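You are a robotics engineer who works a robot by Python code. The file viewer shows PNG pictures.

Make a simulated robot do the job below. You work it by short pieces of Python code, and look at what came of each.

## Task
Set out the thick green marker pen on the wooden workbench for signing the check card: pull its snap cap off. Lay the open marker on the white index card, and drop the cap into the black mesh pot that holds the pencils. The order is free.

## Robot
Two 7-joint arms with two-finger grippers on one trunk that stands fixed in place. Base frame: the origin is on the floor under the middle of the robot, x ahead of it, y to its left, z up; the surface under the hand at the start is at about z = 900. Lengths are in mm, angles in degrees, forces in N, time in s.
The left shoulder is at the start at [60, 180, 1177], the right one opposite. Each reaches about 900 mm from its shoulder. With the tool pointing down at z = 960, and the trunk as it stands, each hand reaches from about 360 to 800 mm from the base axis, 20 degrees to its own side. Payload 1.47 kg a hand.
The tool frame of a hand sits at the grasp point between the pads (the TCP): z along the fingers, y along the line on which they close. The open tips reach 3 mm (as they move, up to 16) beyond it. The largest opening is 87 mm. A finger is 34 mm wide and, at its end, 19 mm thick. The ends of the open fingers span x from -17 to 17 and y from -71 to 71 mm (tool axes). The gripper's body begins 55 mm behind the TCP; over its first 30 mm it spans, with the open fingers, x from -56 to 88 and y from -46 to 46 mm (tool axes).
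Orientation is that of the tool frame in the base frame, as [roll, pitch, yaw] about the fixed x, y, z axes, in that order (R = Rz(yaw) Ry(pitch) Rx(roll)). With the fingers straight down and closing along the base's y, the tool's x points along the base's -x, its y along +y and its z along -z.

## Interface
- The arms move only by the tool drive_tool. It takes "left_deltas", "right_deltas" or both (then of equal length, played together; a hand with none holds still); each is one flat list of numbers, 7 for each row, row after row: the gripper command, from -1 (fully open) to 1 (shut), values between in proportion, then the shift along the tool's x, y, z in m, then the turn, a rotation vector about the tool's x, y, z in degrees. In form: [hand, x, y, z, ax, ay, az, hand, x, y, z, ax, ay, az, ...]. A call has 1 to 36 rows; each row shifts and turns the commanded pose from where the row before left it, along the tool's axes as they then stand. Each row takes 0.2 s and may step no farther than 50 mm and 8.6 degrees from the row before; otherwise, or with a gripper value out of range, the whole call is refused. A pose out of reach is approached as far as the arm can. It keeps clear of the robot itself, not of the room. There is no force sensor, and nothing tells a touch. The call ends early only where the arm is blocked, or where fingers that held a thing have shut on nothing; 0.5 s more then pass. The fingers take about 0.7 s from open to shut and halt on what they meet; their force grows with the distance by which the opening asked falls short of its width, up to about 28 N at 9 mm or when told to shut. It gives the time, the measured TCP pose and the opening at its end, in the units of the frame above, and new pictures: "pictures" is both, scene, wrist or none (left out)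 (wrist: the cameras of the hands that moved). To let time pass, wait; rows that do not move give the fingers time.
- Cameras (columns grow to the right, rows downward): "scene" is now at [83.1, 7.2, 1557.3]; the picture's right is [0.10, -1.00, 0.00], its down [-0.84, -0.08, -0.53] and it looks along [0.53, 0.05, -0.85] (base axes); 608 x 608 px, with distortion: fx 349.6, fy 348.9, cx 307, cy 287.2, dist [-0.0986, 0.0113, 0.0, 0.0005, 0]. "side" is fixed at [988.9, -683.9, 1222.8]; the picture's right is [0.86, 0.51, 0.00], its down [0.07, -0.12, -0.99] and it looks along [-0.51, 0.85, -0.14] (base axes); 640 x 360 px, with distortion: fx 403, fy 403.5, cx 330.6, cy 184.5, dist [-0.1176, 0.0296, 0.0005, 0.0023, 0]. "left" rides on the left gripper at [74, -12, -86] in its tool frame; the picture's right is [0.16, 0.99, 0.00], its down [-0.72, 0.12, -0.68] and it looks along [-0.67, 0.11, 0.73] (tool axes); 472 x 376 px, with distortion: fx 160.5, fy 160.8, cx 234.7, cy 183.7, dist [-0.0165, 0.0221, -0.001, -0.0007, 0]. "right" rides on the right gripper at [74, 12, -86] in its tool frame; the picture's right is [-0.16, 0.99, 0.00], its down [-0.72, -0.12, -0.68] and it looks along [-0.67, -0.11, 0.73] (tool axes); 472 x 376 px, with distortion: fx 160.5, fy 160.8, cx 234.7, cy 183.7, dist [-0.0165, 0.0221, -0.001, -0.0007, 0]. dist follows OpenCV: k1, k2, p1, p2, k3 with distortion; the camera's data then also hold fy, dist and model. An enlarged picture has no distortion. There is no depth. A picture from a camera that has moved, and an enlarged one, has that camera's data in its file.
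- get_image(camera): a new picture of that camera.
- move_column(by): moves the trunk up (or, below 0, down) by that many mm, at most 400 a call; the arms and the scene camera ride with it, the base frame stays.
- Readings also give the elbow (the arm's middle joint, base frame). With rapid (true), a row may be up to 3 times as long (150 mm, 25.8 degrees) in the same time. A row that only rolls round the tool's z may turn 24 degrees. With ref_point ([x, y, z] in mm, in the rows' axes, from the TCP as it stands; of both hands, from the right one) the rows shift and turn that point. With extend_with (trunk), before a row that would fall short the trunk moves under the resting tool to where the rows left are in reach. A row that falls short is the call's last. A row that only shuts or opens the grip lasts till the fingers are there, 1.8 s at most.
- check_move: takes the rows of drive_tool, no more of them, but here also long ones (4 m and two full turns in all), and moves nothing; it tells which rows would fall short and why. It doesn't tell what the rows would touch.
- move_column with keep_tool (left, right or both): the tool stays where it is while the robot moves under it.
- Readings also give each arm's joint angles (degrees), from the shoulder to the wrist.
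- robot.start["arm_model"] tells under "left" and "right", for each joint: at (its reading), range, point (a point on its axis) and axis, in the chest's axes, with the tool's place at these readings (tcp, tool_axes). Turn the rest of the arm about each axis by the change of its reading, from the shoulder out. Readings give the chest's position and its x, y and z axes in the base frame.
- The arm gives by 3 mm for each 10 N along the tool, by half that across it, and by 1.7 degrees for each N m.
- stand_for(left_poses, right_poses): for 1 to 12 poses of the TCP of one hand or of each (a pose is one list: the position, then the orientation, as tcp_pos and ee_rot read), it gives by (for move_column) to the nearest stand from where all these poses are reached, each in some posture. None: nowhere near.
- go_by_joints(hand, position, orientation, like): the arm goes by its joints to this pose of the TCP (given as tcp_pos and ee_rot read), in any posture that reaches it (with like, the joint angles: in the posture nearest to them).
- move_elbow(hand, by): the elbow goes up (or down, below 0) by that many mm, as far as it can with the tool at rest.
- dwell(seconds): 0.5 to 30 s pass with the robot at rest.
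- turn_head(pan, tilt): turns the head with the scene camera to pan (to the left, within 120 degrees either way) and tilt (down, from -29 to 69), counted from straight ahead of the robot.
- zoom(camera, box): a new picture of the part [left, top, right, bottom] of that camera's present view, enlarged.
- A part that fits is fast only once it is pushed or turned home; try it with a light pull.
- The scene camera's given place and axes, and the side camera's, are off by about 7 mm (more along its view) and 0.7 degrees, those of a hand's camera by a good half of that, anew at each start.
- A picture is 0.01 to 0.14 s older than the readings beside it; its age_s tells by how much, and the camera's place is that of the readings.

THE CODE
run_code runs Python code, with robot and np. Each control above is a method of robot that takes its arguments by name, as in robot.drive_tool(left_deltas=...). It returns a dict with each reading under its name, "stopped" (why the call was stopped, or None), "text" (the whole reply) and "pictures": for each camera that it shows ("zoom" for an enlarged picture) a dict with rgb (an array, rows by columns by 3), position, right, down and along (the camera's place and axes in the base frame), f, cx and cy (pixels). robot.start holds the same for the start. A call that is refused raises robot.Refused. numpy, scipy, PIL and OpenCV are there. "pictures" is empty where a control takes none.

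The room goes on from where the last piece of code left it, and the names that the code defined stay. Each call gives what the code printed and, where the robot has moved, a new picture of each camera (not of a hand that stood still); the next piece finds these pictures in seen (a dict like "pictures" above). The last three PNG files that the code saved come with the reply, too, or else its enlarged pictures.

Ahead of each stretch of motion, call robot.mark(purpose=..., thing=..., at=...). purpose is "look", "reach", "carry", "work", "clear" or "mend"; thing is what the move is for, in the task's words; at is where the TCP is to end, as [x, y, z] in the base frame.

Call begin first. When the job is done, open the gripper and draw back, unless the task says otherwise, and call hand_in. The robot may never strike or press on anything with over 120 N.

Request:
begin()

```text
The code runs in /workdir/runs/start0.
t: 0.0
left_tcp_pos: [443.2, 141.3, 1256.4]
left_ee_rot: [-180.0, 0.0, -179.9]
left_grip_width: 86.9
left_joint angles: [-16.4, 7.6, 2.3, 108.5, -20.3, 71.8, 26.4]
left_elbow: [141.3, 277.1, 1517.3]
right_tcp_pos: [551.2, -225.2, 1284.5]
right_ee_rot: [-180.0, 0.1, 180.0]
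right_grip_width: 86.7
right_joint angles: [-2.3, 19.9, 6.3, 82.2, -22.2, 81.7, 12.2]
right_elbow: [217.4, -283.1, 1489.5]
trunk travel left (down, up): [-176.0, 54.0]
chest position: [30.2, -1.2, 1176.8]
chest axes: [[1.0, -0.0002, 0.0], [0.0002, 1.0, 0.0], [0.0, 0.0, 1.0]]
head pan, tilt: [5.6, 57.8]
at 0 s; pictures: scene, right, left, side
```

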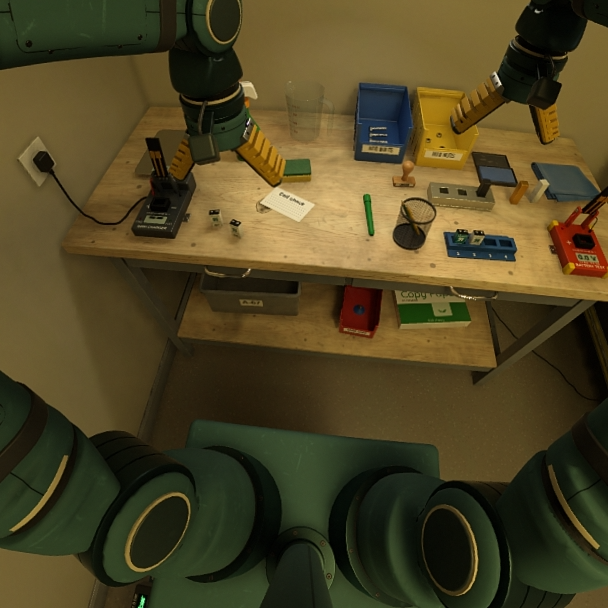

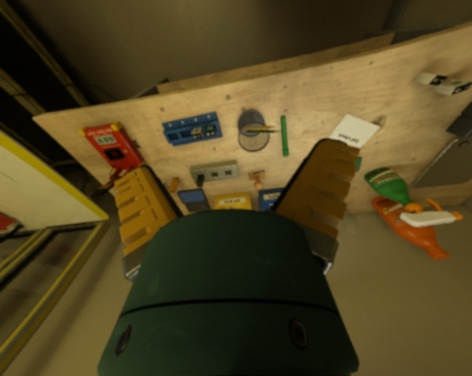

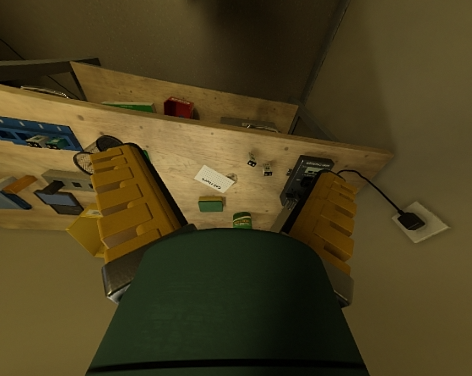

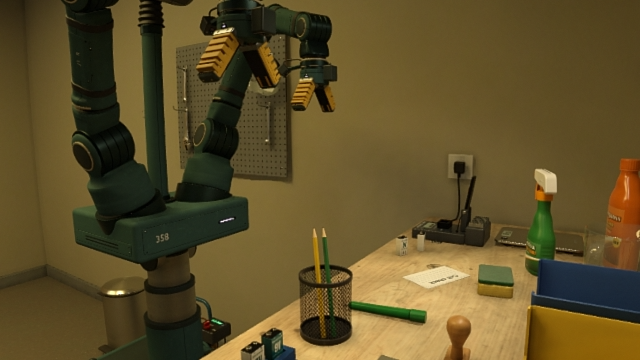

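```python
print(robot.start.keys())
print(robot.start['arm_model'])
for k,v in robot.start['pictures'].items():
    print(k,{a:b for a,b in v.items() if a!='rgb'})
z1=robot.zoom(camera='scene',box=[340,170,450,280])
z2=robot.zoom(camera='side',box=[280,220,460,355])
z3=robot.zoom(camera='scene',box=[240,150,350,260])
print(z1['text'])
```

```text
dict_keys(['stopped', 'text', 't', 'left_tcp_pos', 'left_ee_rot', 'left_grip_width', 'left_joint angles', 'left_elbow', 'right_tcp_pos', 'right_ee_rot', 'right_grip_width', 'right_joint angles', 'right_elbow', 'trunk travel left (down, up)', 'chest position', 'chest axes', 'head pan, tilt', 'pictures', 'arm_model'])
{'left': {'at': [-16.42, 7.56, 2.3, 108.48, -20.31, 71.77, 26.44], 'range': [[-129.0, 129.0], [-84.0, 118.0], [-147.0, 147.0], [2.0, 147.0], [-164.0, 164.0], [-115.0, 115.0], [-172.0, 172.0]], 'point': [[30.0, 122.9, -155.6], [30.0, 179.7, 0.0], [43.8, 213.0, 103.1], [111.2, 277.8, 343.1], [218.2, 239.1, 342.9], [412.6, 142.4, 271.4], [412.6, 142.4, 201.4]], 'axis': [[0.0, 0.3429, 0.9394], [0.2827, 0.9011, -0.3289], [-0.1262, -0.305, -0.944], [0.3206, 0.888, -0.3297], [-0.8504, 0.4231, 0.3127], [0.4455, 0.8953, -0.0001], [0.0, 0.0001, 1.0]], 'slides': [False, False, False, False, False, False, False], 'tcp': [412.6, 142.4, 79.0], 'tool_axes': [[-1.0, 0.0002, 0.0], [0.0002, 1.0, -0.0001], [0.0, -0.0001, -1.0]]}, 'right': {'at': [-2.28, 19.85, 6.25, 82.19, -22.17, 81.74, 12.22], 'range': [[-129.0, 129.0], [-84.0, 118.0], [-147.0, 147.0], [2.0, 147.0], [-164.0, 164.0], [-115.0, 115.0], [-172.0, 172.0]], 'point': [[30.0, -122.9, -155.6], [30.0, -179.7, 0.0], [67.1, -213.5, 97.0], [188.4, -283.0, 313.3], [300.3, -273.4, 332.2], [521.3, -225.7, 299.3], [521.3, -225.7, 229.3]], 'axis': [[0.0, 0.3429, -0.9394], [-0.0398, 0.9386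, 0.3426], [0.3394, -0.3098, 0.8882], [-0.1419, 0.9165, 0.374], [0.9674, 0.2085, -0.1438], [-0.2106, 0.9776, 0.0006], [-0.0002, 0.0006, -1.0]], 'slides': [False, False, False, False, False, False, False], 'tcp': [521.3, -225.6, 106.9], 'tool_axes': [[-1.0, 0.0011, 0.0002], [0.0011, 1.0, 0.0006], [-0.0002, 0.0006, -1.0]]}}
scene {'position': array([  83.1,    7.2, 1557.3]), 'right': array([ 0.0982, -0.9952,  0.    ]), 'down': array([-0.8423, -0.0831, -0.5326]), 'along': array([ 0.53  ,  0.0523, -0.8464]), 'f': 349.6, 'cx': 307.0, 'cy': 287.2, 'fy': 348.9, 'dist': array([-0.0986,  0.0113,  0.    ,  0.0005,  0.    ]), 'model': 'radial', 'age_s': 0.038}
right {'position': array([ 477.7, -215. , 1370.9]), 'right': array([0.1592, 0.9872, 0.0011]), 'down': array([ 0.724 , -0.1175,  0.6798]), 'along': array([ 0.6712, -0.1074, -0.7334]), 'f': 160.5, 'cx': 234.7, 'cy': 183.7, 'fy': 160.8, 'dist': array([-0.0165,  0.0221, -0.001 , -0.0007,  0.    ]), 'model': 'radial', 'age_s': 0.041}
left {'position': array([ 368.9,  131.8, 1341.3]), 'right': array([-0.157 ,  0.9876, -0.0013]), 'down': array([0.7235, 0.116 , 0.6805]), 'along': array([ 0.6722,  0.1059, -0.7328]), 'f': 160.5, 'cx': 234.7, 'cy': 183.7, 'fy': 160.8, 'dist': array([-0.0165,  0.0221, -0.001 , -0.0007,  0.    ]), 'model': 'radial', 'age_s': 0.05}
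side {'position': array([ 988.9, -683.9, 1222.8]), 'right': array([0.8598, 0.5107, 0.    ]), 'down': array([ 0.0736, -0.1239, -0.9896]), 'along': array([-0.5054,  0.8508, -0.1441]), 'f': 403.0, 'cx': 330.6, 'cy': 184.5, 'fy': 403.5, 'dist': array([-0.1176,  0.0296,  0.0005,  0.0023,  0.    ]), 'model': 'radial', 'age_s': 0.104}
5.33 times; it has an f, cx and cy of its own
at 0 s; pictures: 002_zoom.png, 003_zoom.png, 004_zoom.png
```

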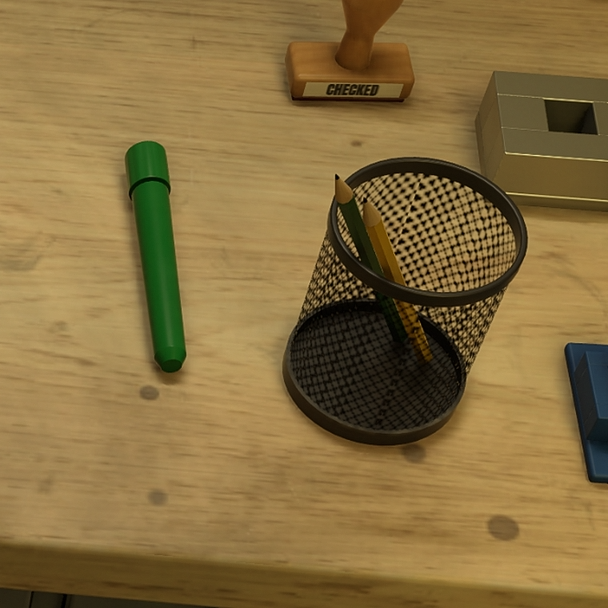

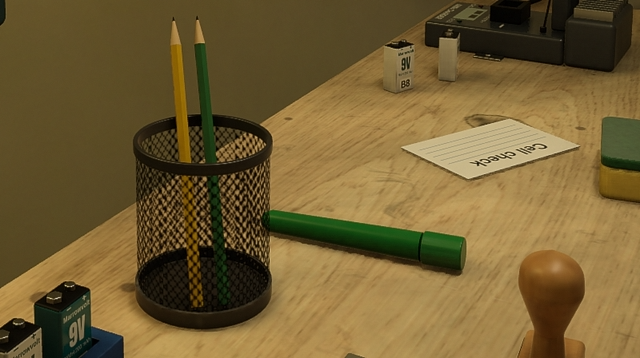

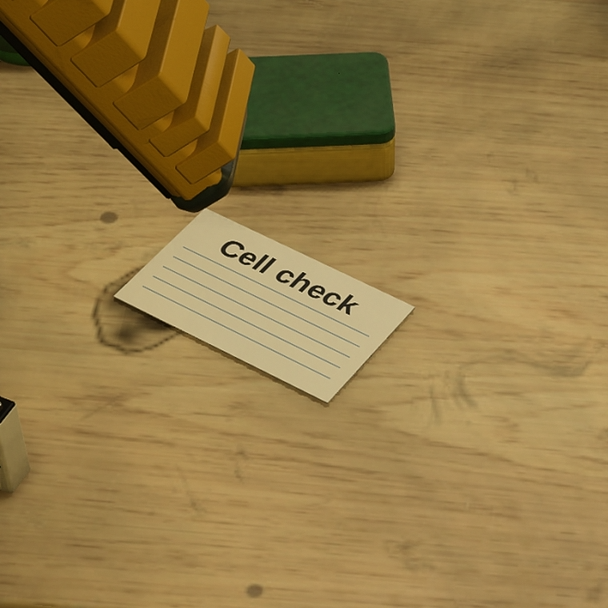

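```python
import cv2
from scipy.spatial.transform import Rotation as Rot
from PIL import Image
def ray(p,uv):
    u,v=uv
    fy=p.get('fy',p['f'])
    if 'dist' in p and p['dist'] is not None:
        K=np.array([[p['f'],0,p['cx']],[0,fy,p['cy']],[0,0,1]])
        x,y=cv2.undistortPoints(np.array([[[u,v]]],float),K,np.array(p['dist'],float))[0,0]
    else:
        x,y=(u-p['cx'])/p['f'],(v-p['cy'])/fy
    d=np.array(p['along'])+x*np.array(p['right'])+y*np.array(p['down'])
    return np.array(p['position'],float),d/np.linalg.norm(d)
def onz(p,uv,z):
    o,d=ray(p,uv); return o+d*(z-o[2])/d[2]
def tri(*obs):
    A=np.zeros((3,3));b=np.zeros(3);rs=[]
    for p,uv in obs:
        o,d=ray(p,uv);M=np.eye(3)-np.outer(d,d);A+=M;b+=M@o;rs.append((o,M))
    x=np.linalg.solve(A,b)
    return x.round(1),[round(float(np.linalg.norm(M@(x-o))),1) for o,M in rs]
def proj(p,X):
    X=np.array(X,float)-p['position']
    c=np.array([X@p['right'],X@p['down'],X@p['along']])
    fy=p.get('fy',p['f'])
    K=np.array([[p['f'],0,p['cx']],[0,fy,p['cy']],[0,0,1]])
    return cv2.projectPoints(c[None],np.zeros(3),np.zeros(3),K,np.array(p.get('dist',np.zeros(5)),float))[0][0,0]
a=z1['pictures']['zoom'];b=z2['pictures']['zoom'];c=z3['pictures']['zoom']
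print({k:v for k,v in a.items() if k!='rgb'})
print('card')
for s,t in [((113,297),(402,148)),((329,402),(468,179)),((414,307),(579,147)),((207,209),(511,119))]:
    pass
# card corners: scene order: left-near, near, right, far
sc=[(113,297),(329,402),(414,307),(207,209)]
sd=[(511,119),(402,148),(468,179),(579,147)]
for s,t in zip(sc,sd): print(tri((c,s),(b,t)),onz(c,s,900).round(1),onz(b,t,900).round(1))
print('cap end',tri((a,(146,151)),(b,(463,253))))
print('cap rim',tri((a,(150,188)),(b,(422,247))))
print('tail',tri((a,(170,364)),(b,(264,222))))
print('pencil tips',tri((a,(337,175)),(b,(197,16))),tri((a,(367,198)),(b,(174,17))))
print('pot top',tri((a,(427,229)),(b,(203,139))),'bot',tri((a,(376,371)),(b,(203,291))))
z4=robot.zoom(camera='right',box=[230,95,310,175])
z5=robot.zoom(camera='side',box=[340,285,440,341])
z6=robot.zoom(camera='scene',box=[340,185,400,245])
```

```text
{'position': array([  83.1,    7.2, 1557.3]), 'right': array([ 0.0982, -0.9952,  0.    ]), 'down': array([-0.8423, -0.0831, -0.5326]), 'along': array([ 0.53  ,  0.0523, -0.8464]), 'f': 1863.4, 'cx': -175.9, 'cy': 644.9, 'age_s': 0.038}
card
(array([758.7, 204.8, 898.3]), [9.7, 9.7]) [744.4 198.4 900. ] [760.7 223.2 900. ]
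(array([699. ,  91.4, 898.4]), [9.2, 9.2]) [686.7  86.2 900. ] [701. 106. 900.]
(array([765.4,  56.6, 898.4]), [9.2, 9.2]) [752.1  51.9 900. ] [768.   70.9 900. ]
(array([825.1, 167.3, 898.2]), [9.3, 9.3]) [810.3 161.8 900. ] [828.1 184.1 900. ]
cap end (array([803.9, -79.2, 907.5]), [8.6, 8.6])
cap rim (array([778.2, -81.5, 906.6]), [8.0, 8.0])
tail (array([668.3, -91.5, 902.3]), [7.4, 7.4])
pencil tips (array([ 638.5, -131.7, 1052.5]), [8.2, 8.2]) (array([ 627.1, -142.1, 1052.7]), [8.4, 8.4])
pot top (array([ 674.2, -183.8,  993.1]), [8.5, 8.5]) bot (array([ 676.3, -186.3,  898.4]), [7.5, 7.5])
at 0 s; pictures: 005_zoom.png, 006_zoom.png, 007_zoom.png
```

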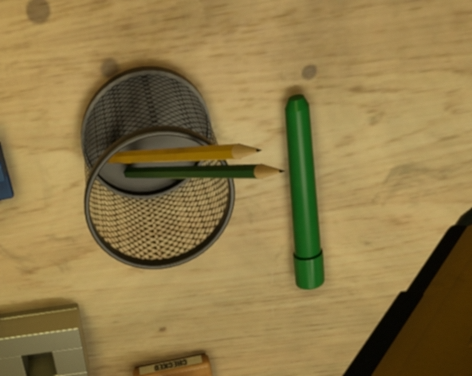

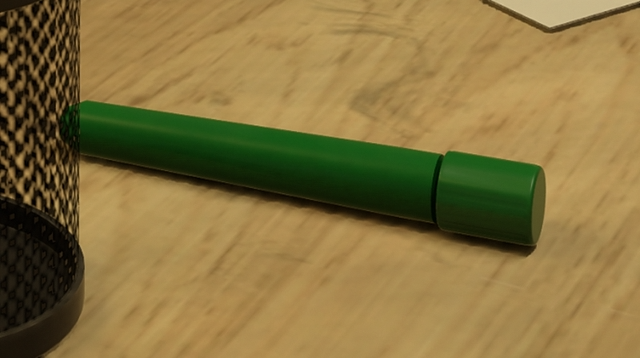

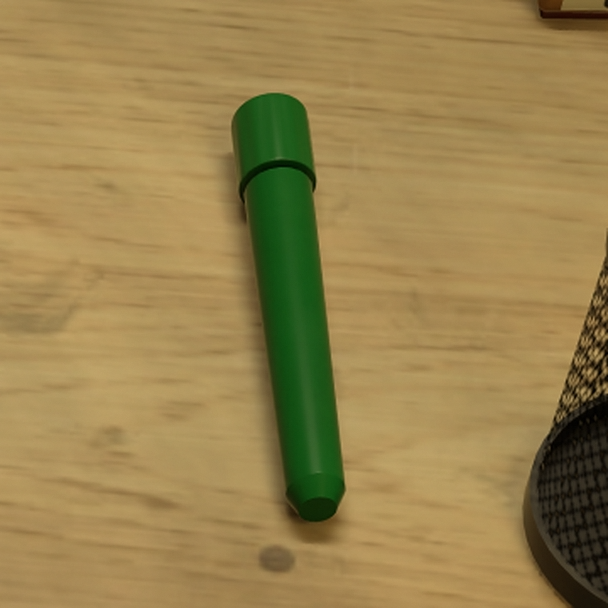

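```python
r=z4['pictures']['zoom']
for n,uv,z in [('capend',(311,287),910),('caprim',(308,255),910),('tail',(296,96),909),('pottop',(160,197),995),('potbot',(146,131),900)]:
    print(n,onz(r,uv,z).round(1))
for n,uv,z in [('capend',(146,151),910),('caprim',(150,188),910),('tail',(170,364),909),('pottop',(427,229),995),('potbot',(376,371),900)]:
    print(n,onz(a,uv,z).round(1))
print(tri((r,(311,287)),(b,(463,253))),tri((r,(311,287)),(a,(146,151))))
print(tri((r,(296,96)),(b,(264,222))),tri((r,(296,96)),(a,(170,364))))
print(tri((r,(284,171)),(b,(197,16))),tri((r,(284,171)),(a,(337,175))))
z7=robot.zoom(camera='right',box=[315,95,395,175])
z8=robot.zoom(camera='left',box=[175,140,275,220])
z9=robot.zoom(camera='left',box=[70,115,170,195])
```

```text
capend [801.8 -90.7 910. ]
caprim [774.7 -94.2 910. ]
tail [ 663.6 -106.8  909. ]
pottop [ 671.3 -196.5  995. ]
potbot [ 674.1 -197.   900. ]
capend [790.  -82.4 910. ]
caprim [764.7 -84.5 910. ]
tail [654.5 -94.3 909. ]
pottop [ 662.6 -186.9  995. ]
potbot [ 667.5 -189.8  900. ]
(array([807.2, -86.9, 912.9]), [7.1, 7.1]) (array([817.3, -85.1, 886.3]), [1.1, 1.1])
(array([ 671.7, -100.6,  906.8]), [8.4, 8.4]) (array([675.2, -99.4, 883.6]), [1.8, 1.8])
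(array([ 643.6, -139.8, 1055.7]), [7.8, 7.8]) (array([ 647.1, -140.2, 1035. ]), [0.3, 0.3])
at 0 s; pictures: 008_zoom.png, 009_zoom.png, 010_zoom.png
```

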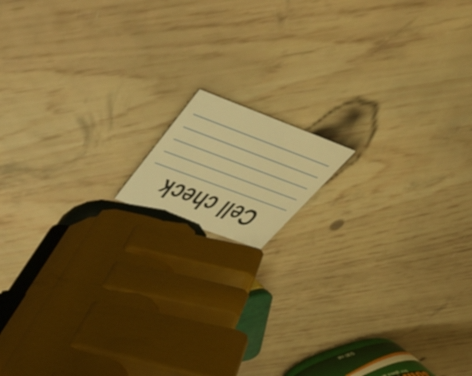

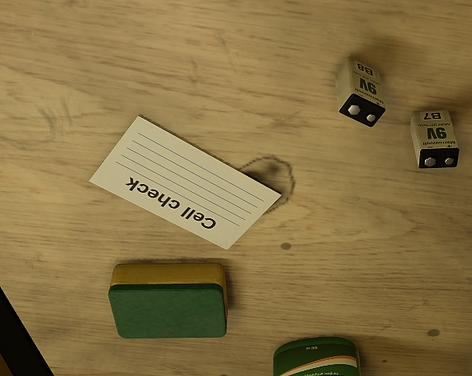

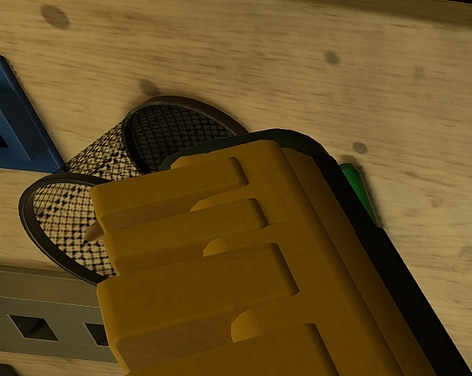

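```python
g1=robot.zoom(camera='side',box=[170,0,370,120])
g2=robot.zoom(camera='scene',box=[150,50,300,200])
g3=robot.zoom(camera='scene',box=[440,0,600,160])
```

```text
at 0 s; pictures: 011_zoom.png, 012_zoom.png, 013_zoom.png
```

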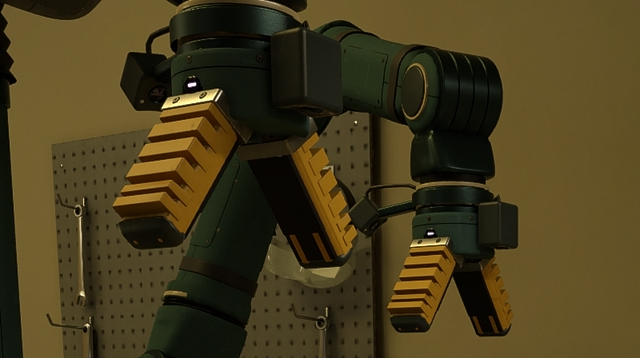

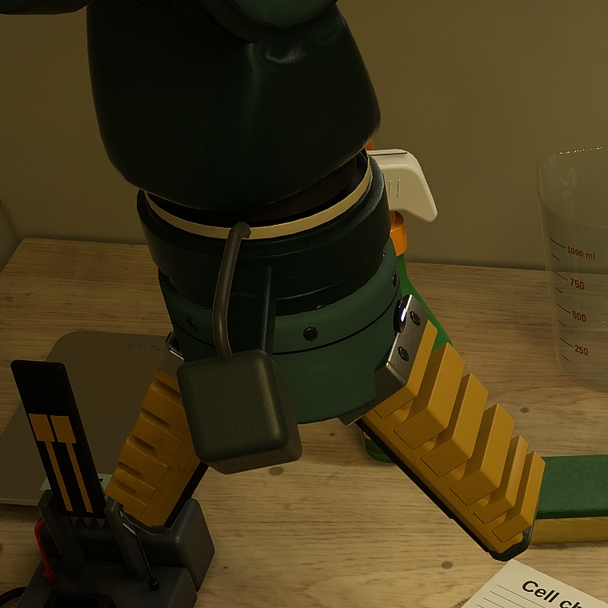

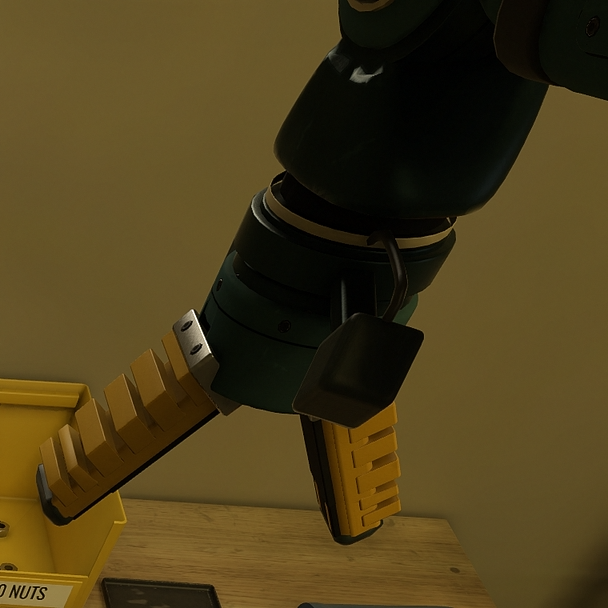

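```python
from scipy.optimize import least_squares
r7=z7['pictures']['zoom'];l8=z8['pictures']['zoom'];l9=z9['pictures']['zoom']
OBS=[]
def ob(n,cam,p,uv): OBS.append((n,cam,p,uv))
for i,(s,t) in enumerate(zip(sc,sd)): ob('c%d'%i,'scene',c,s);ob('c%d'%i,'side',b,t)
for i,uv in enumerate([(282,195),(139,115),(89,181),(226,249)]): ob('c%d'%i,'left',l8,uv)
ob('c0','right',r7,(356,151));ob('c1','right',r7,(199,89))
ob('kA','scene',a,(149,392));ob('kA','right',r,(309,71));ob('kA','left',l9,(359,147))
ob('kB','scene',a,(157,496));ob('kB','left',l9,(331,57))
ob('kC','scene',a,(502,527));ob('kC','right',r,(38,11));ob('kC','left',l9,(55,16))
ob('kD','scene',c,(108,216));ob('kD','right',r7,(337,225));ob('kD','left',l8,(286,245));ob('kD','side',b,(581,128))
ob('capend','scene',a,(146,154));ob('capend','side',b,(463,253));ob('capend','right',r,(311,285))
ob('tail','scene',a,(171,366));ob('tail','right',r,(296,97))
ob('pg','scene',a,(337,175));ob('pg','side',b,(197,16));ob('pg','right',r,(284,171))
ob('py','scene',a,(367,198));ob('py','side',b,(174,17));ob('py','right',r,(261,150))
ob('pottop','scene',a,(427,229));ob('pottop','side',b,(203,139));ob('pottop','right',r,(160,197))
def bundle(OBS):
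    cams=['scene','side','left','right'];names=sorted(set(o[0] for o in OBS))
    X0=[]
    for n in names:
        oo=[(o[2],o[3]) for o in OBS if o[0]==n]
        X0.append(tri(*oo)[0])
    def res(x):
        C=x[:24].reshape(4,6);zt=x[24];X=x[25:].reshape(-1,3);R=[]
        for n,cam,p,uv in OBS:
            e=C[cams.index(cam)]
            M=np.array([p['right'],p['down'],p['along']]).T
            o,d=ray(p,uv)
            o=o+M@e[:3];d=M@Rot.from_rotvec(np.radians(e[3:])).as_matrix()@M.T@d
            v=X[names.index(n)]-o
            R+=list(np.cross(v,d)/(0.7 if n[0] in 'k' or n in('c0','c1','c2','c3','pg','py') else 1.5))
        for i,cam in enumerate(cams):
            s=1 if i<2 else .55
            R+=list(C[i,:3]/(np.array([4,4,7])*s))+list(C[i,3:]/(0.45*s))
        for n,P in zip(names,X):
            if n[0]=='k': R.append((P[2]-zt)/0.3)
            if n in('c0','c1','c2','c3'): R.append((P[2]-zt-0.7)/0.3)
        R.append((zt-900)/8)
        return np.array(R)
    s=least_squares(res,np.r_[np.zeros(24),900,np.ravel(X0)])
    sig=np.sqrt(np.diag(np.linalg.inv(s.jac.T@s.jac)))
    print('cost',s.cost,'table',s.x[24].round(1),sig[24].round(1));print(s.x[:24].reshape(4,6).round(2))
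    P={n:s.x[25+3*i:28+3*i] for i,n in enumerate(names)}
    for i,n in enumerate(names): print(n,P[n].round(1),sig[25+3*i:28+3*i].round(1))
    return P,dict(zip(cams,s.x[:24].reshape(4,6))),s.x[24]
P,CE,ZT=bundle(OBS)
def fix(p,cam):
    e=CE[cam];M=np.array([p['right'],p['down'],p['along']]).T
    q=dict(p);q['position']=p['position']+M@e[:3];M2=M@Rot.from_rotvec(np.radians(e[3:])).as_matrix()
    q['right'],q['down'],q['along']=M2.T
    return q
s6=fix(z6['pictures']['zoom'],'scene')
for u1,u2 in [((232,125),(308,118)),((240,190),(317,183)),((247,205),(315,198)),((285,490),(345,483))]:
    A,B=onz(s6,u1,ZT+10),onz(s6,u2,ZT+10);print(((A+B)/2).round(1),np.linalg.norm(A-B).round(1))
```

```text
cost 13.15451457430491 table 901.2 3.5
[[ 1.51 -2.07 -1.18  0.39  0.37 -0.39]
 [-3.29  1.2  -3.22 -0.23 -0.66  0.08]
 [-0.06 -1.9   3.26  0.25  0.11 -0.03]
 [ 1.51  1.68 -2.98 -0.1   0.11  0.42]]
c0 [754.6 194.3 902. ] [3.3 2.8 3.6]
c1 [696.3  81.7 901.9] [3.  2.3 3.6]
c2 [763.3  46.8 902. ] [3.2 2.3 3.5]
c3 [821.  157.7 902. ] [3.6 2.7 3.6]
capend [802.6 -87.8 911.7] [3.3 2.3 3.5]
kA [656.2 -92.9 901.2] [2.8 2.  3.6]
kB [596.4 -96.7 901.2] [2.6 2.  3.6]
kC [ 596.4 -247.5  901.2] [2.6 2.3 3.6]
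kD [811.2 206.6 901.1] [3.6 2.9 3.6]
pg [ 639.4 -141.  1055. ] [2.6 1.8 2.8]
pottop [ 674.9 -193.3  996.1] [2.8 2.2 3.1]
py [ 628.1 -151.4 1055.1] [2.6 1.8 2.8]
tail [ 667.9 -101.7  907.2] [3.8 2.2 5.2]
[800.5 -88.4 911.2] 20.9
[776.1 -90.8 911.2] 20.9
[770.5 -91.5 911.2] 18.4
[ 671.8 -100.5  911.2] 15.4
at 0 s; pictures: none, as the robot has not moved
```

```python
from scipy.spatial.transform import Slerp
from math import comb
R0=Rot.from_euler('xyz',[180,0,180],degrees=True)
def Rz(a): return Rot.from_euler('z',a,degrees=True)
def Ry(a): return Rot.from_euler('y',a,degrees=True)
def Rx(a): return Rot.from_euler('x',a,degrees=True)
def G(w): return float(np.clip(1-2*w/87,-1,1))
def pose(st,h): return np.array(st[h+'_tcp_pos'],float),Rot.from_euler('xyz',st[h+'_ee_rot'],degrees=True)
def pl(p,R): return [float(x) for x in np.r_[p,R.as_euler('xyz',degrees=True)]]
def bez(pts,s):
    n=len(pts)-1
    return sum(comb(n,i)*s**i*(1-s)**(n-i)*np.array(p,float) for i,p in enumerate(pts))
def ease(n,a=0.3):
    t=(np.arange(n)+.5)/n
    v=np.minimum(1,np.minimum(t,1-t)/a);v=np.sin(v*np.pi/2)
    return np.minimum(np.cumsum(v)/v.sum(),1)
def path(pts,Ra,Rb,ga,gb,n,r=(0,1),gr=(0,1)):
    ss=np.linspace(0,1,200);X=np.array([bez(pts,s) for s in ss]);L=np.r_[0,np.cumsum(np.linalg.norm(np.diff(X,axis=0),axis=1))]
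    sl=Slerp([0,1],Rot.concatenate([Ra,Rb]));out=[]
    for e in ease(n):
        s=np.interp(e*L[-1],L,ss) if L[-1]>1e-6 else e
        out.append((bez(pts,s),sl(float(np.clip((e-r[0])/(r[1]-r[0]),0,1))),ga+(gb-ga)*float(np.clip((e-gr[0])/(gr[1]-gr[0]),0,1))))
    return out
def rows(p,R,way):
    out=[];mx=[0,0]
    for q,Q,g in way:
        d=R.inv().apply(q-p);w=(R.inv()*Q).as_rotvec(degrees=True)
        mx=[max(mx[0],np.linalg.norm(d)),max(mx[1],np.linalg.norm(w))]
        out+=[float(g)]+[float(x) for x in d/1000]+[float(x) for x in w];p,R=q,Q
    print('rows',len(way),'max step',np.round(mx,1))
    return out
st=robot.start
mdir=np.array([np.cos(np.radians(5.4)),np.sin(np.radians(5.4)),0])
Gp=np.array([727,-95.3,918.5]);GR=Rz(5.4)*Rx(-2)*R0
pre=Gp+np.array([-4,32,62])
# meeting
LM=np.array([610,50,1120.]);LR=Rz(-100)*Ry(-30)*R0
d=-LR.as_matrix()[:,0];print(d)
RR=Rz(80)*Ry(-60)*R0;print(RR.as_matrix().round(2))
RM=LM+61*d+8*LR.as_matrix()[:,2]
CP=np.array([758.8,120.1,919]);CR=Rz(-117.4)*R0
DP=np.array([688,-200,1020.]);DR=Rz(60)*R0
print(robot.stand_for(left_poses=[pl(Gp,GR),pl(LM,LR),pl(CP,CR)],right_poses=[pl(RM,RR),pl(RM+70*d,RR),pl(DP,DR)])['text'])
p,R=pose(st,'left')
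w1=path([p,[620,40,1180],pre+[-10,40,80],pre],R,GR,-1,G(46),15)
r1=rows(p,R,w1)
print(robot.check_move(left_deltas=rows(p,R,w1+[(Gp,GR,0),(pre,GR,0),(LM,LR,0),(CP,CR,0)]))['text'])
p2,R2=pose(st,'right')
print(robot.check_move(right_deltas=rows(p2,R2,[(RM+60*d,RR,0),(RM,RR,0),(RM+60*d,RR,0),(DP,DR,0)]))['text'])
S=fix(st['pictures']['scene'],'scene');SD=fix(st['pictures']['side'],'side')
for n,uv in [('bottle',(540,272)),('sponge',(478,294)),('sponge',(512,297)),('bat',(403,254)),('bat',(420,251))]: print(n,onz(SD,uv,901).round())
```

```text
[-0.15038373 -0.85286853  0.5       ]
[[-0.09 -0.98  0.15]
 [-0.49  0.17  0.85]
 [-0.87  0.   -0.5 ]]
by: None
rows 15 max step [38.8  0.5]
rows 19 max step [259.7 107.8]
left hand would fall short: row 16, 17 (row 16: the arm is stretched; short by 55.0 mm and 0.0 degrees; another posture of the arm reaches the last pose; with extend_with the robot looks for a place from which the rows are in reach)
rows 4 max step [231.   96.8]
every row is in reach
bottle [953. 258. 901.]
sponge [855.  72. 901.]
sponge [915.  88. 901.]
bat [639. 231. 901.]
bat [668. 275. 901.]
at 0 s; pictures: scene, side
```

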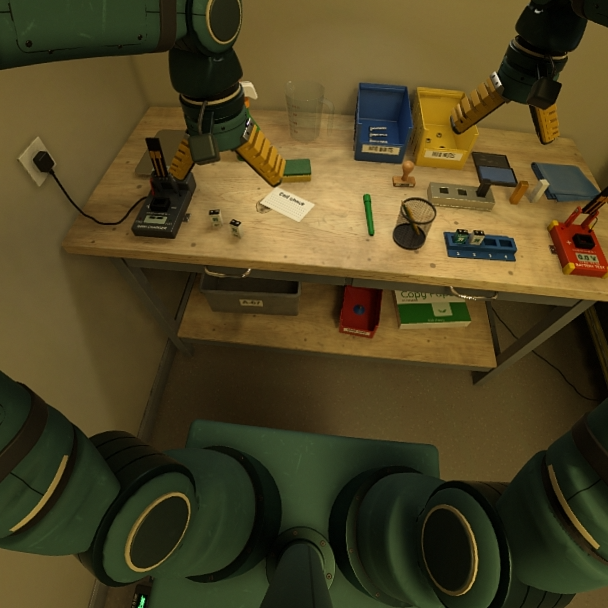

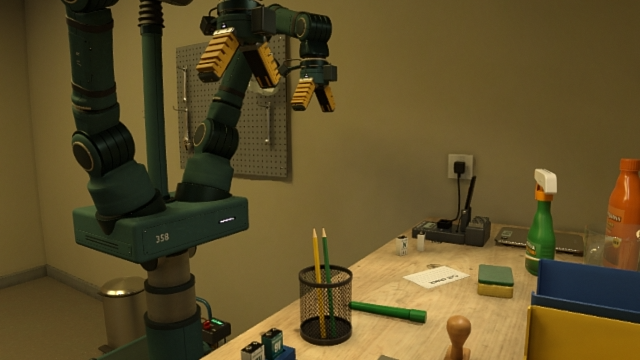

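```python
PIT=14
Gp=np.array([722,-96,922.]);GR=Rz(5.4)*Ry(-PIT)*R0
pre=Gp+np.array([-8,30,62])
LM=np.array([560,10,1110.]);LR=Rz(5.4)*Rx(-35)*Ry(-PIT)*R0
RR=Rz(5.4)*Rx(55)*R0
print(GR.as_matrix().round(2),LR.as_matrix().round(2),RR.as_matrix().round(2),sep='\n')
RM=LM+70*mdir+(Rz(5.4)*Rx(-35)).apply([0,0,-11])
CP=np.array([756,115,922]);CR=Rz(60)*Ry(-PIT)*R0
DP=np.array([688,-200,1020.]);DR=Rz(5)*R0
print(robot.stand_for(left_poses=[pl(Gp,GR),pl(LM,LR),pl(CP,CR)],right_poses=[pl(RM,RR),pl(RM+60*mdir,RR),pl(DP,DR)])['text'])
p,R=pose(st,'left')
w1=path([p,[600,50,1190],pre+[-20,40,80],pre],R,GR,-1,G(46),14)
print(robot.check_move(left_deltas=rows(p,R,w1+[(Gp,GR,0),(pre,GR,0),(LM,LR,0),(CP+[-5,-5,60],CR,0),(CP,CR,0)]))['text'])
zr=RR.as_matrix()[:,2]
print(robot.check_move(right_deltas=rows(p2,R2,[(RM-60*zr,RR,0),(RM,RR,0),(RM+60*mdir,RR,0),(DP+[0,0,80],DR,0),(DP,DR,0)]))['text'])
print(robot.check_move(left_deltas=rows(p,R,[(LM,LR,G(18))]*4),right_deltas=rows(p2,R2,[(RM-60*zr,RR,G(50)),(RM,RR,G(50)),(RM,RR,G(20)),(RM+60*mdir,RR,G(20))]))['text'])
```

```text
[[-0.97 -0.09  0.24]
 [-0.09  1.    0.02]
 [-0.24  0.   -0.97]]
[[-0.95 -0.08  0.29]
 [-0.23  0.82 -0.53]
 [-0.2  -0.57 -0.79]]
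[[-1.   -0.05 -0.08]
 [-0.09  0.57  0.82]
 [ 0.    0.82 -0.57]]
by: None
rows 19 max step [250.7  64.1]
every row is in reach
rows 5 max step [253.1  55.2]
every row is in reach
rows 4 max step [228.7  38.6]
rows 4 max step [253.1  55.2]
every row is in reach
at 0 s; pictures: scene, side
```

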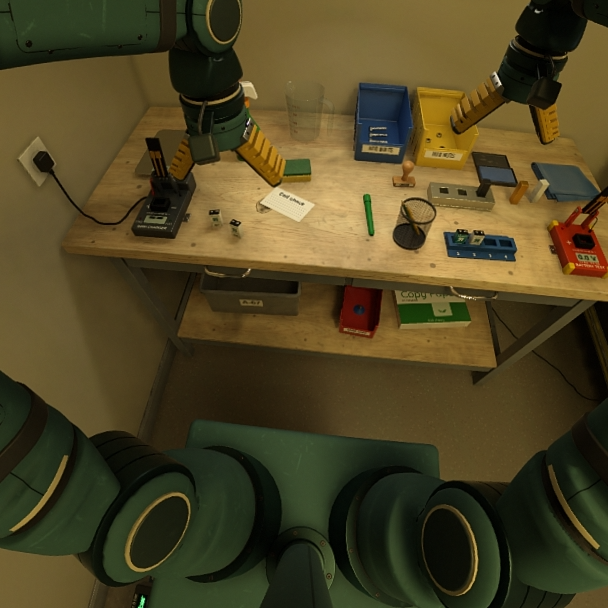

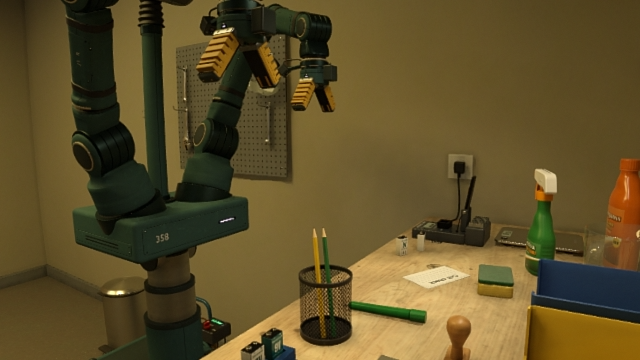

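```python
for n,q,Q in [('G',Gp,GR),('G18',Gp,Rz(5.4)*Ry(-18)*R0),('G22',Gp,Rz(5.4)*Ry(-22)*R0),('LM',LM,LR),('C',CP,CR),('C18',CP,Rz(60)*Ry(-18)*R0),('C22',CP,Rz(55)*Ry(-22)*R0)]:
    print(n,robot.stand_for(left_poses=[pl(q,Q)])['text'],np.linalg.norm(q-192.4*Q.as_matrix()[:,2]-[60.2,178.5,1177]).round())
for n,q,Q in [('RM',RM,RR),('RM2',RM+60*mdir,RR),('D',DP,DR)]:
    print(n,robot.stand_for(right_poses=[pl(q,Q)])['text'])
for dx in (5,10,15,20):
    print(dx,robot.check_move(left_deltas=rows(p,R,w1+[(Gp+[dx,0,0],GR,0),(pre,GR,0),(LM,LR,0),(CP+[-5,-5,60],CR,0),(CP+[dx,0,0],CR,0)]))['text'])
```

```text
G by: None 679.0
G18 by: -100.0 668.0
G22 by: 0.0 658.0
LM by: 0.0 456.0
C by: None 684.0
C18 by: None 680.0
C22 by: -100.0 670.0
RM by: 0.0
RM2 by: 0.0
D by: 0.0
rows 19 max step [250.7  64.1]
5 every row is in reach
rows 19 max step [250.7  64.1]
10 every row is in reach
rows 19 max step [250.7  64.1]
15 every row is in reach
rows 19 max step [250.7  64.1]
20 every row is in reach
at 0 s; pictures: scene, side
```

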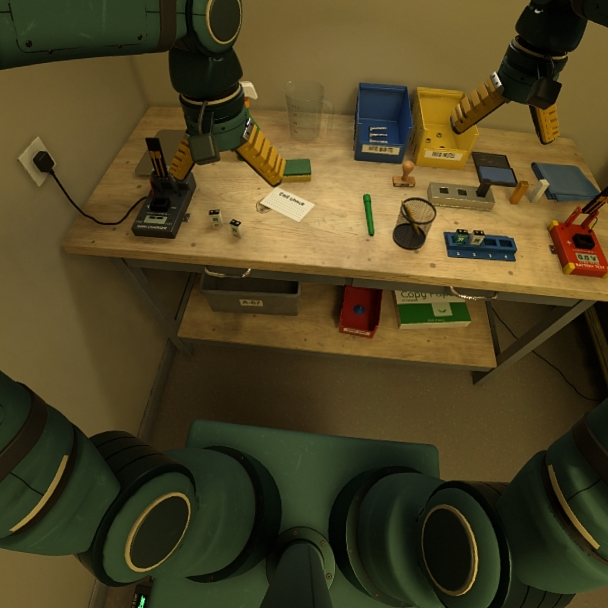

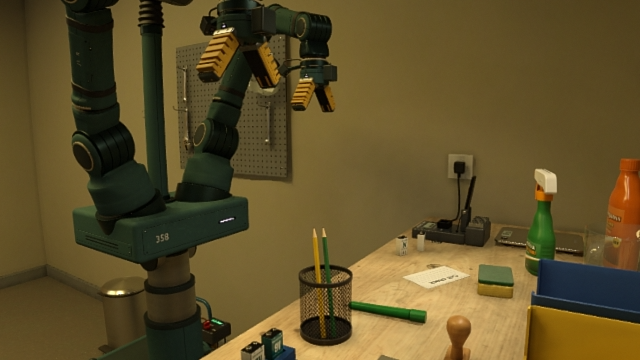

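```python
PIT=16
Gp=np.array([722,-96,922.]);GR=Rz(5.4)*Ry(-PIT)*R0
pre=Gp+np.array([-9,16,50])
p,R=pose(st,'left')
w1=path([p,[590,60,1190],pre+[-20,40,90],pre],R,GR,-1,G(46),15,r=(0,.9),gr=(0,.7))
robot.mark(purpose='reach',thing='thick green marker pen',at=Gp.tolist())
st=robot.drive_tool(left_deltas=rows(p,R,w1),pictures='both')
print(st['text'],pl(pre,GR))
h1=robot.zoom(camera='left',box=[130,60,310,240])
h2=robot.zoom(camera='side',box=[280,180,460,355])
h3=robot.zoom(camera='left',box=[40,10,280,200])
```

```text
rows 15 max step [39.2  1.6]
t: 3.5
left_tcp_pos: [711.3, -78.2, 971.3]
left_ee_rot: [179.8, 15.6, -174.9]
left_grip_width: 47.9
left_joint angles: [-23.5, 73.2, -3.5, 55.3, -30.2, 48.8, 44.5]
left_elbow: [391.0, 74.1, 1291.0]
right_tcp_pos: [551.3, -225.3, 1284.5]
right_ee_rot: [-180.0, 0.1, 180.0]
right_grip_width: 86.7
right_joint angles: [-2.3, 19.8, 6.2, 82.2, -22.2, 81.7, 12.2]
right_elbow: [217.4, -283.1, 1489.5]
left joints allow a turn about the tool's z of: [230.0, -160.0]
trunk travel left (down, up): [-176.0, 54.0]
chest position: [30.2, -1.3, 1176.8]
chest axes: [[1.0, 0.0, 0.0], [0.0, 1.0, 0.0], [0.0, 0.0, 1.0]]
head pan, tilt: [5.6, 57.8] [713.0, -80.0, 972.0, 179.99999999999997, 15.999999999999996, -174.6]
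at 3 s; pictures: scene, left, side, 039_zoom.png, 040_zoom.png, 041_zoom.png
```

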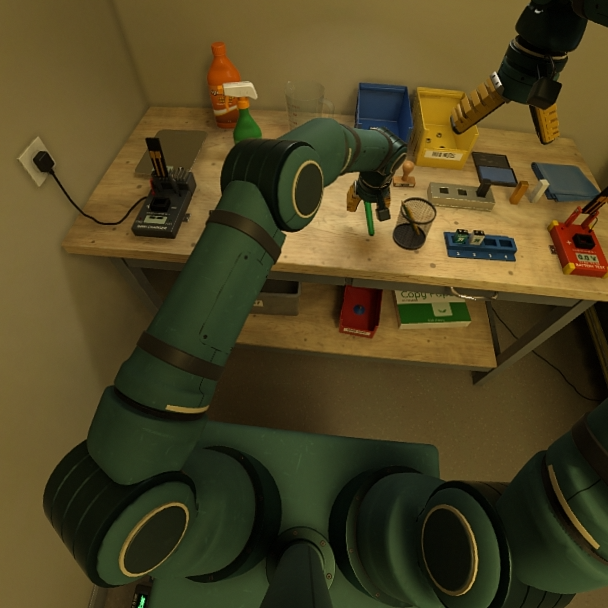

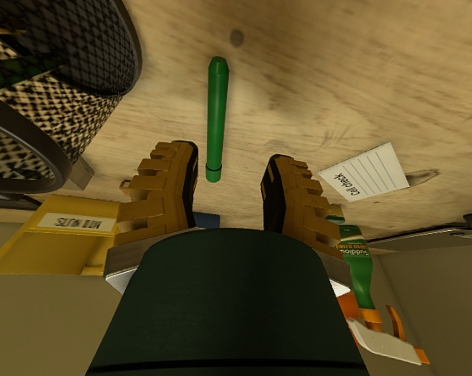

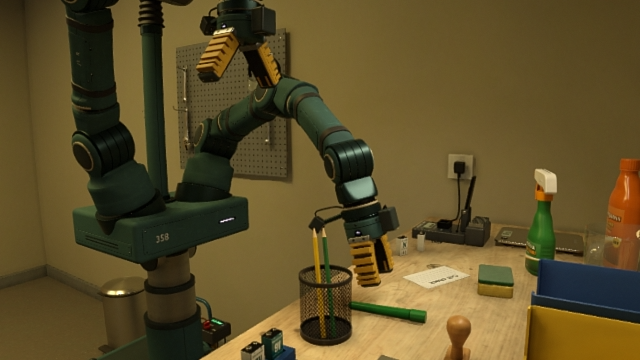

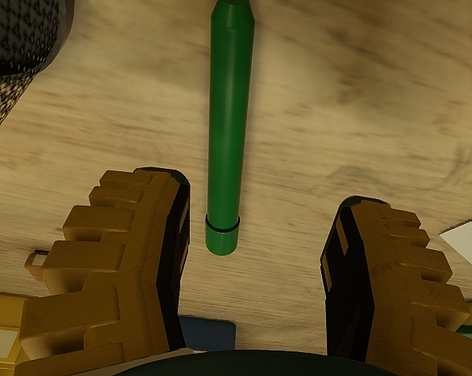

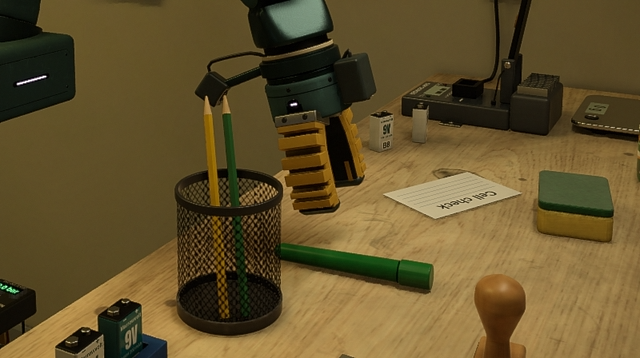

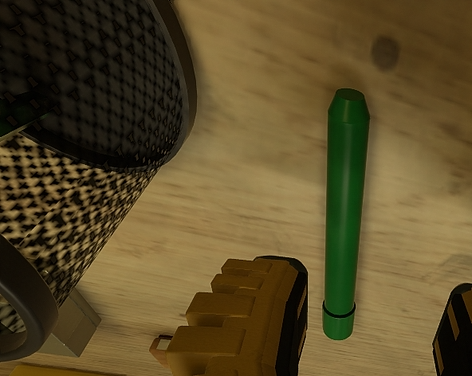

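```python
h4=robot.zoom(camera='left',box=[310,125,420,213])
h5=robot.zoom(camera='side',box=[340,260,440,330])
h6=robot.zoom(camera='scene',box=[335,165,425,255])
```

```text
at 3 s; pictures: 043_zoom.png, 044_zoom.png, 045_zoom.png
```

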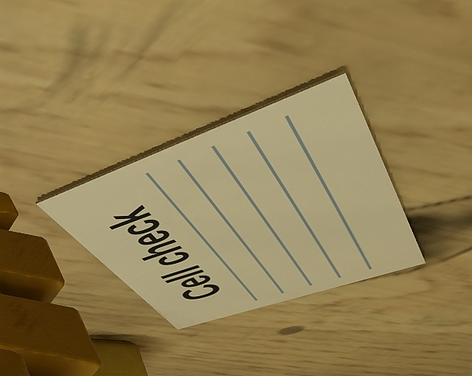

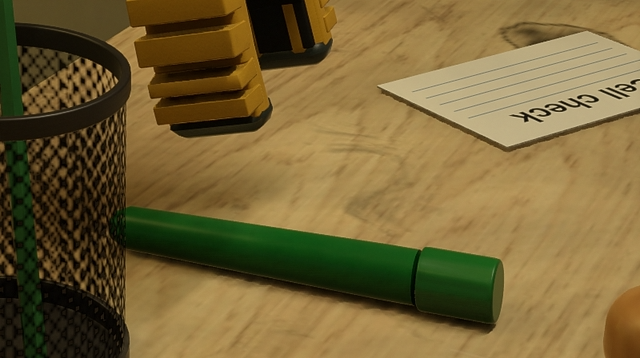

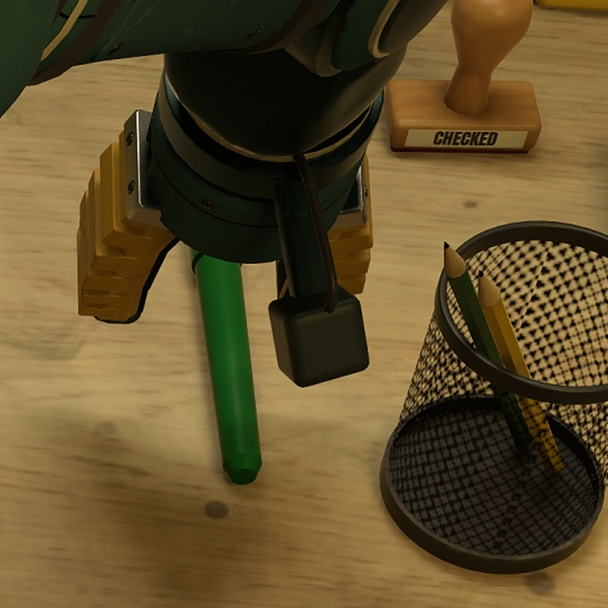

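```python
H1,H2,H3,H4,H5,H6=[h['pictures']['zoom'] for h in (h1,h2,h3,h4,h5,h6)]
ob('kA','left',H3,(385,53));ob('tail','left',H3,(349,94))
for n,uv in [('c1',(345,72)),('c0',(425,263)),('c2',(36,203)),('c3',(178,329)),('kD',(291,330))]: ob(n,'left',H4,uv)
P,CE,ZT=bundle(OBS)
p,R=pose(st,'left')
def tool(X): return R.inv().apply(np.array(X)-p).round(1)
x=tri((fix(H6,'scene'),(319,338)),(fix(H2,'side'),(212,87)));print('cam cube',x,tool(x[0]))
x=tri((fix(H6,'scene'),(133,322)),(fix(H1,'left'),(346,197)));print('L tip rear inner corner',x,tool(x[0]))
x=tri((fix(H5,'side'),(178,135)),(fix(H1,'left'),(138,168)));print('R tip rear outer corner',x,tool(x[0]))
for q in (H3,fix(H3,'left')):
  for u1,u2 in [((328,113),(369,116)),((327,200),(362,202)),((326,298),(355,300)),((322,310),(356,313)),((323,328),(353,331))]:
    A,B=onz(q,u1,ZT+9.5),onz(q,u2,ZT+9.5);print(((A+B)/2).round(1),np.linalg.norm(A-B).round(1))
# finger symmetric check
for q in (H1,fix(H1,'left')):
  for uv in [(188,183),(338,207),(180,171),(346,197)]:
    o,d=ray(q,uv);o=R.inv().apply(o-p);d=R.inv().apply(d);print(uv,(o+d*(15-o[0])/d[0]).round(1))
```

```text
cost 15.645733489448755 table 898.7 2.0
[[ 1.28 -1.69 -2.37  0.36  0.31 -0.38]
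 [-3.19  1.71 -5.11 -0.31 -0.58  0.05]
 [ 0.   -1.36  3.09  0.3   0.26  0.05]
 [ 1.55  1.7  -2.43 -0.11  0.1   0.43]]
c0 [756.4 196.2 899.5] [2.  1.9 2.1]
c1 [697.7  83.  899.4] [2.  1.8 2. ]
c2 [765.   48.1 899.6] [2.  1.8 2. ]
c3 [822.9 159.6 899.6] [2.  1.9 2. ]
capend [804.3 -87.3 909.5] [2.2 2.  2.3]
kA [657.6 -92.4 898.7] [2.  1.7 2. ]
kB [597.4 -96.3 898.8] [2.1 1.8 2.1]
kC [ 597.3 -247.6  898.7] [2.1 1.9 2.1]
kD [813.3 208.5 898.5] [2.1 2.  2.1]
pg [ 640.5 -140.7 1053.4] [2.  1.6 1.9]
pottop [ 676.  -193.2  994.3] [2.3 1.9 2.2]
py [ 629.1 -151.2 1053.5] [2.  1.6 2. ]
tail [ 669.4 -101.3  904.7] [2.9 1.8 4.2]
cam cube (array([ 602.9, -101.7, 1044.8]), [0.5, 0.5]) [  86.2  -13.4 -100.4]
L tip rear inner corner (array([698.9, -52.9, 950.9]), [0.0, 0.0]) [15.2 26.2 17. ]
R tip rear outer corner (array([ 703.6, -121.7,  952.9]), [0.5, 0.5]) [ 16.1 -42.7  14.5]
[ 674.2 -101.4  908.2] 14.3
[708.  -97.9 908.2] 15.3
[775.6 -90.4 908.2] 17.9
[788.6 -89.6 908.2] 22.1
[809.8 -87.5 908.2] 21.2
[ 674.  -100.6  908.2] 13.9
[706.8 -97.1 908.2] 14.9
[772.1 -89.6 908.2] 17.3
[784.6 -88.8 908.2] 21.4
[805.1 -86.7 908.2] 20.5
(188, 183) [ 15.  -27.7   9.6]
(338, 207) [15.  22.   7.7]
(180, 171) [ 15.  -31.5  16.3]
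(346, 197) [15.  26.  14.8]
(188, 183) [ 15.  -26.9  12.2]
(338, 207) [15.  22.3 10.4]
(180, 171) [ 15.  -30.7  18.9]
(346, 197) [15.  26.4 17.5]
at 3 s; pictures: none, as the robot has not moved
```

```python
PIT=11.5;AZ=6.0
Gp=np.array([722,-94.5,919.]);GR=Rz(AZ)*Ry(-PIT)*R0
p,R=pose(st,'left')
w=path([p,Gp+[-3,2,24],Gp],R,GR,G(46),G(40),6,r=(0,.85))
rw=rows(p,R,w)
print(robot.check_move(left_deltas=rw)['text'])
st=robot.drive_tool(left_deltas=rw,pictures='both')
print(st['text'],pl(Gp,GR))
i1=robot.zoom(camera='left',box=[140,90,330,240])
i2=robot.zoom(camera='side',box=[335,265,441,335])
i3=robot.zoom(camera='scene',box=[335,165,425,255])
```

```text
rows 6 max step [11.8  1. ]
every row is in reach
t: 5.0
left_tcp_pos: [723.3, -95.0, 920.2]
left_ee_rot: [-180.0, 11.7, -173.8]
left_grip_width: 41.4
left_joint angles: [-21.4, 85.5, -1.3, 37.4, -27.4, 56.5, 40.6]
left_elbow: [401.0, 52.5, 1212.8]
right_tcp_pos: [551.3, -225.2, 1284.5]
right_ee_rot: [-180.0, 0.1, 180.0]
right_grip_width: 86.7
right_joint angles: [-2.3, 19.8, 6.2, 82.2, -22.2, 81.7, 12.2]
right_elbow: [217.4, -283.1, 1489.5]
left joints allow a turn about the tool's z of: [220.0, -140.0]
trunk travel left (down, up): [-176.0, 54.0]
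chest position: [30.3, -1.2, 1176.8]
chest axes: [[1.0, 0.0, -0.0001], [0.0, 1.0, 0.0], [0.0001, 0.0, 1.0]]
head pan, tilt: [5.6, 57.8] [722.0, -94.5, 919.0, -180.0, 11.50000000000001, -174.00000000000003]
at 5 s; pictures: scene, left, side, 048_zoom.png, 049_zoom.png, 050_zoom.png
```

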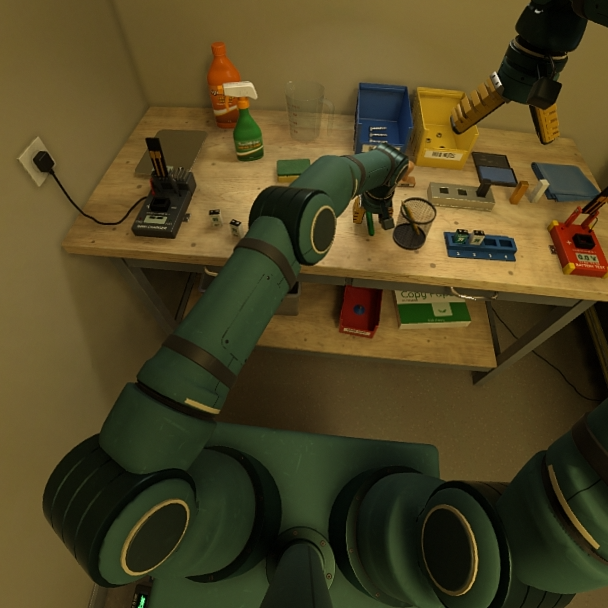

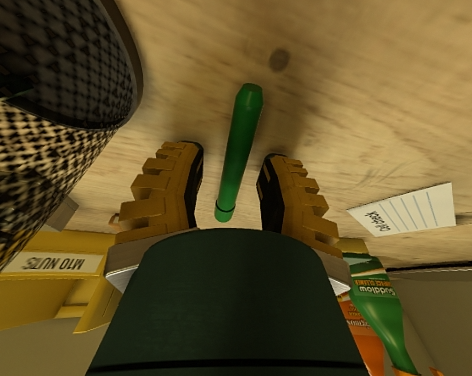

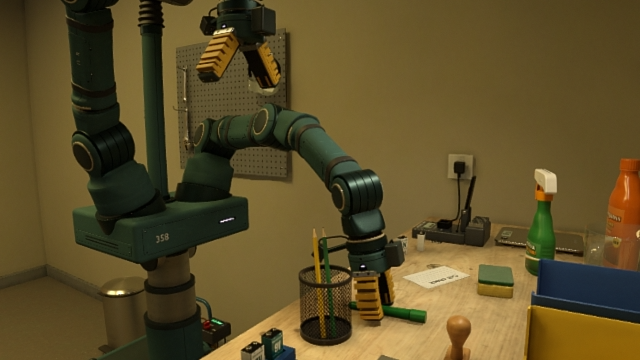

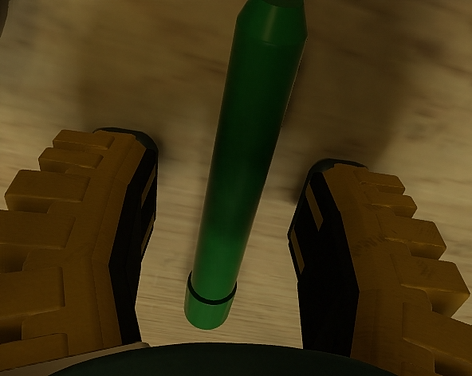

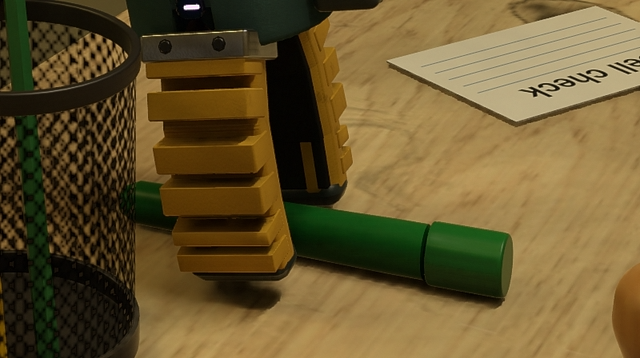

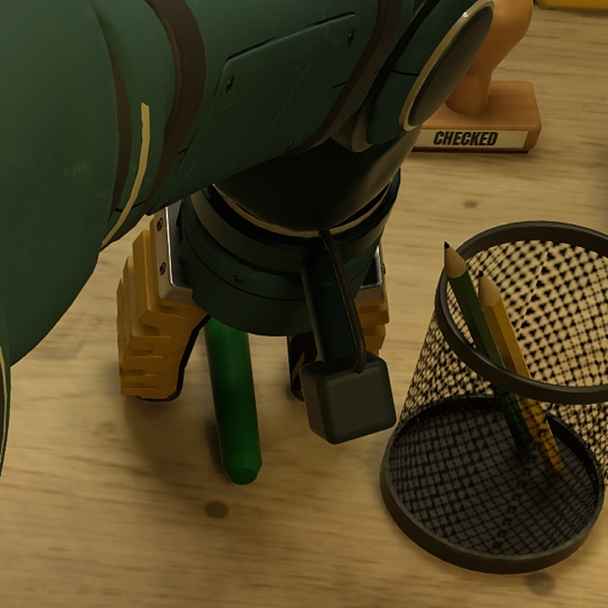

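```python
i4=robot.zoom(camera='left',box=[215,35,325,123])
i5=robot.zoom(camera='left',box=[340,160,465,260])
i6=robot.zoom(camera='side',box=[345,295,405,335])
```

```text
at 5 s; pictures: 052_zoom.png, 053_zoom.png, 054_zoom.png
```

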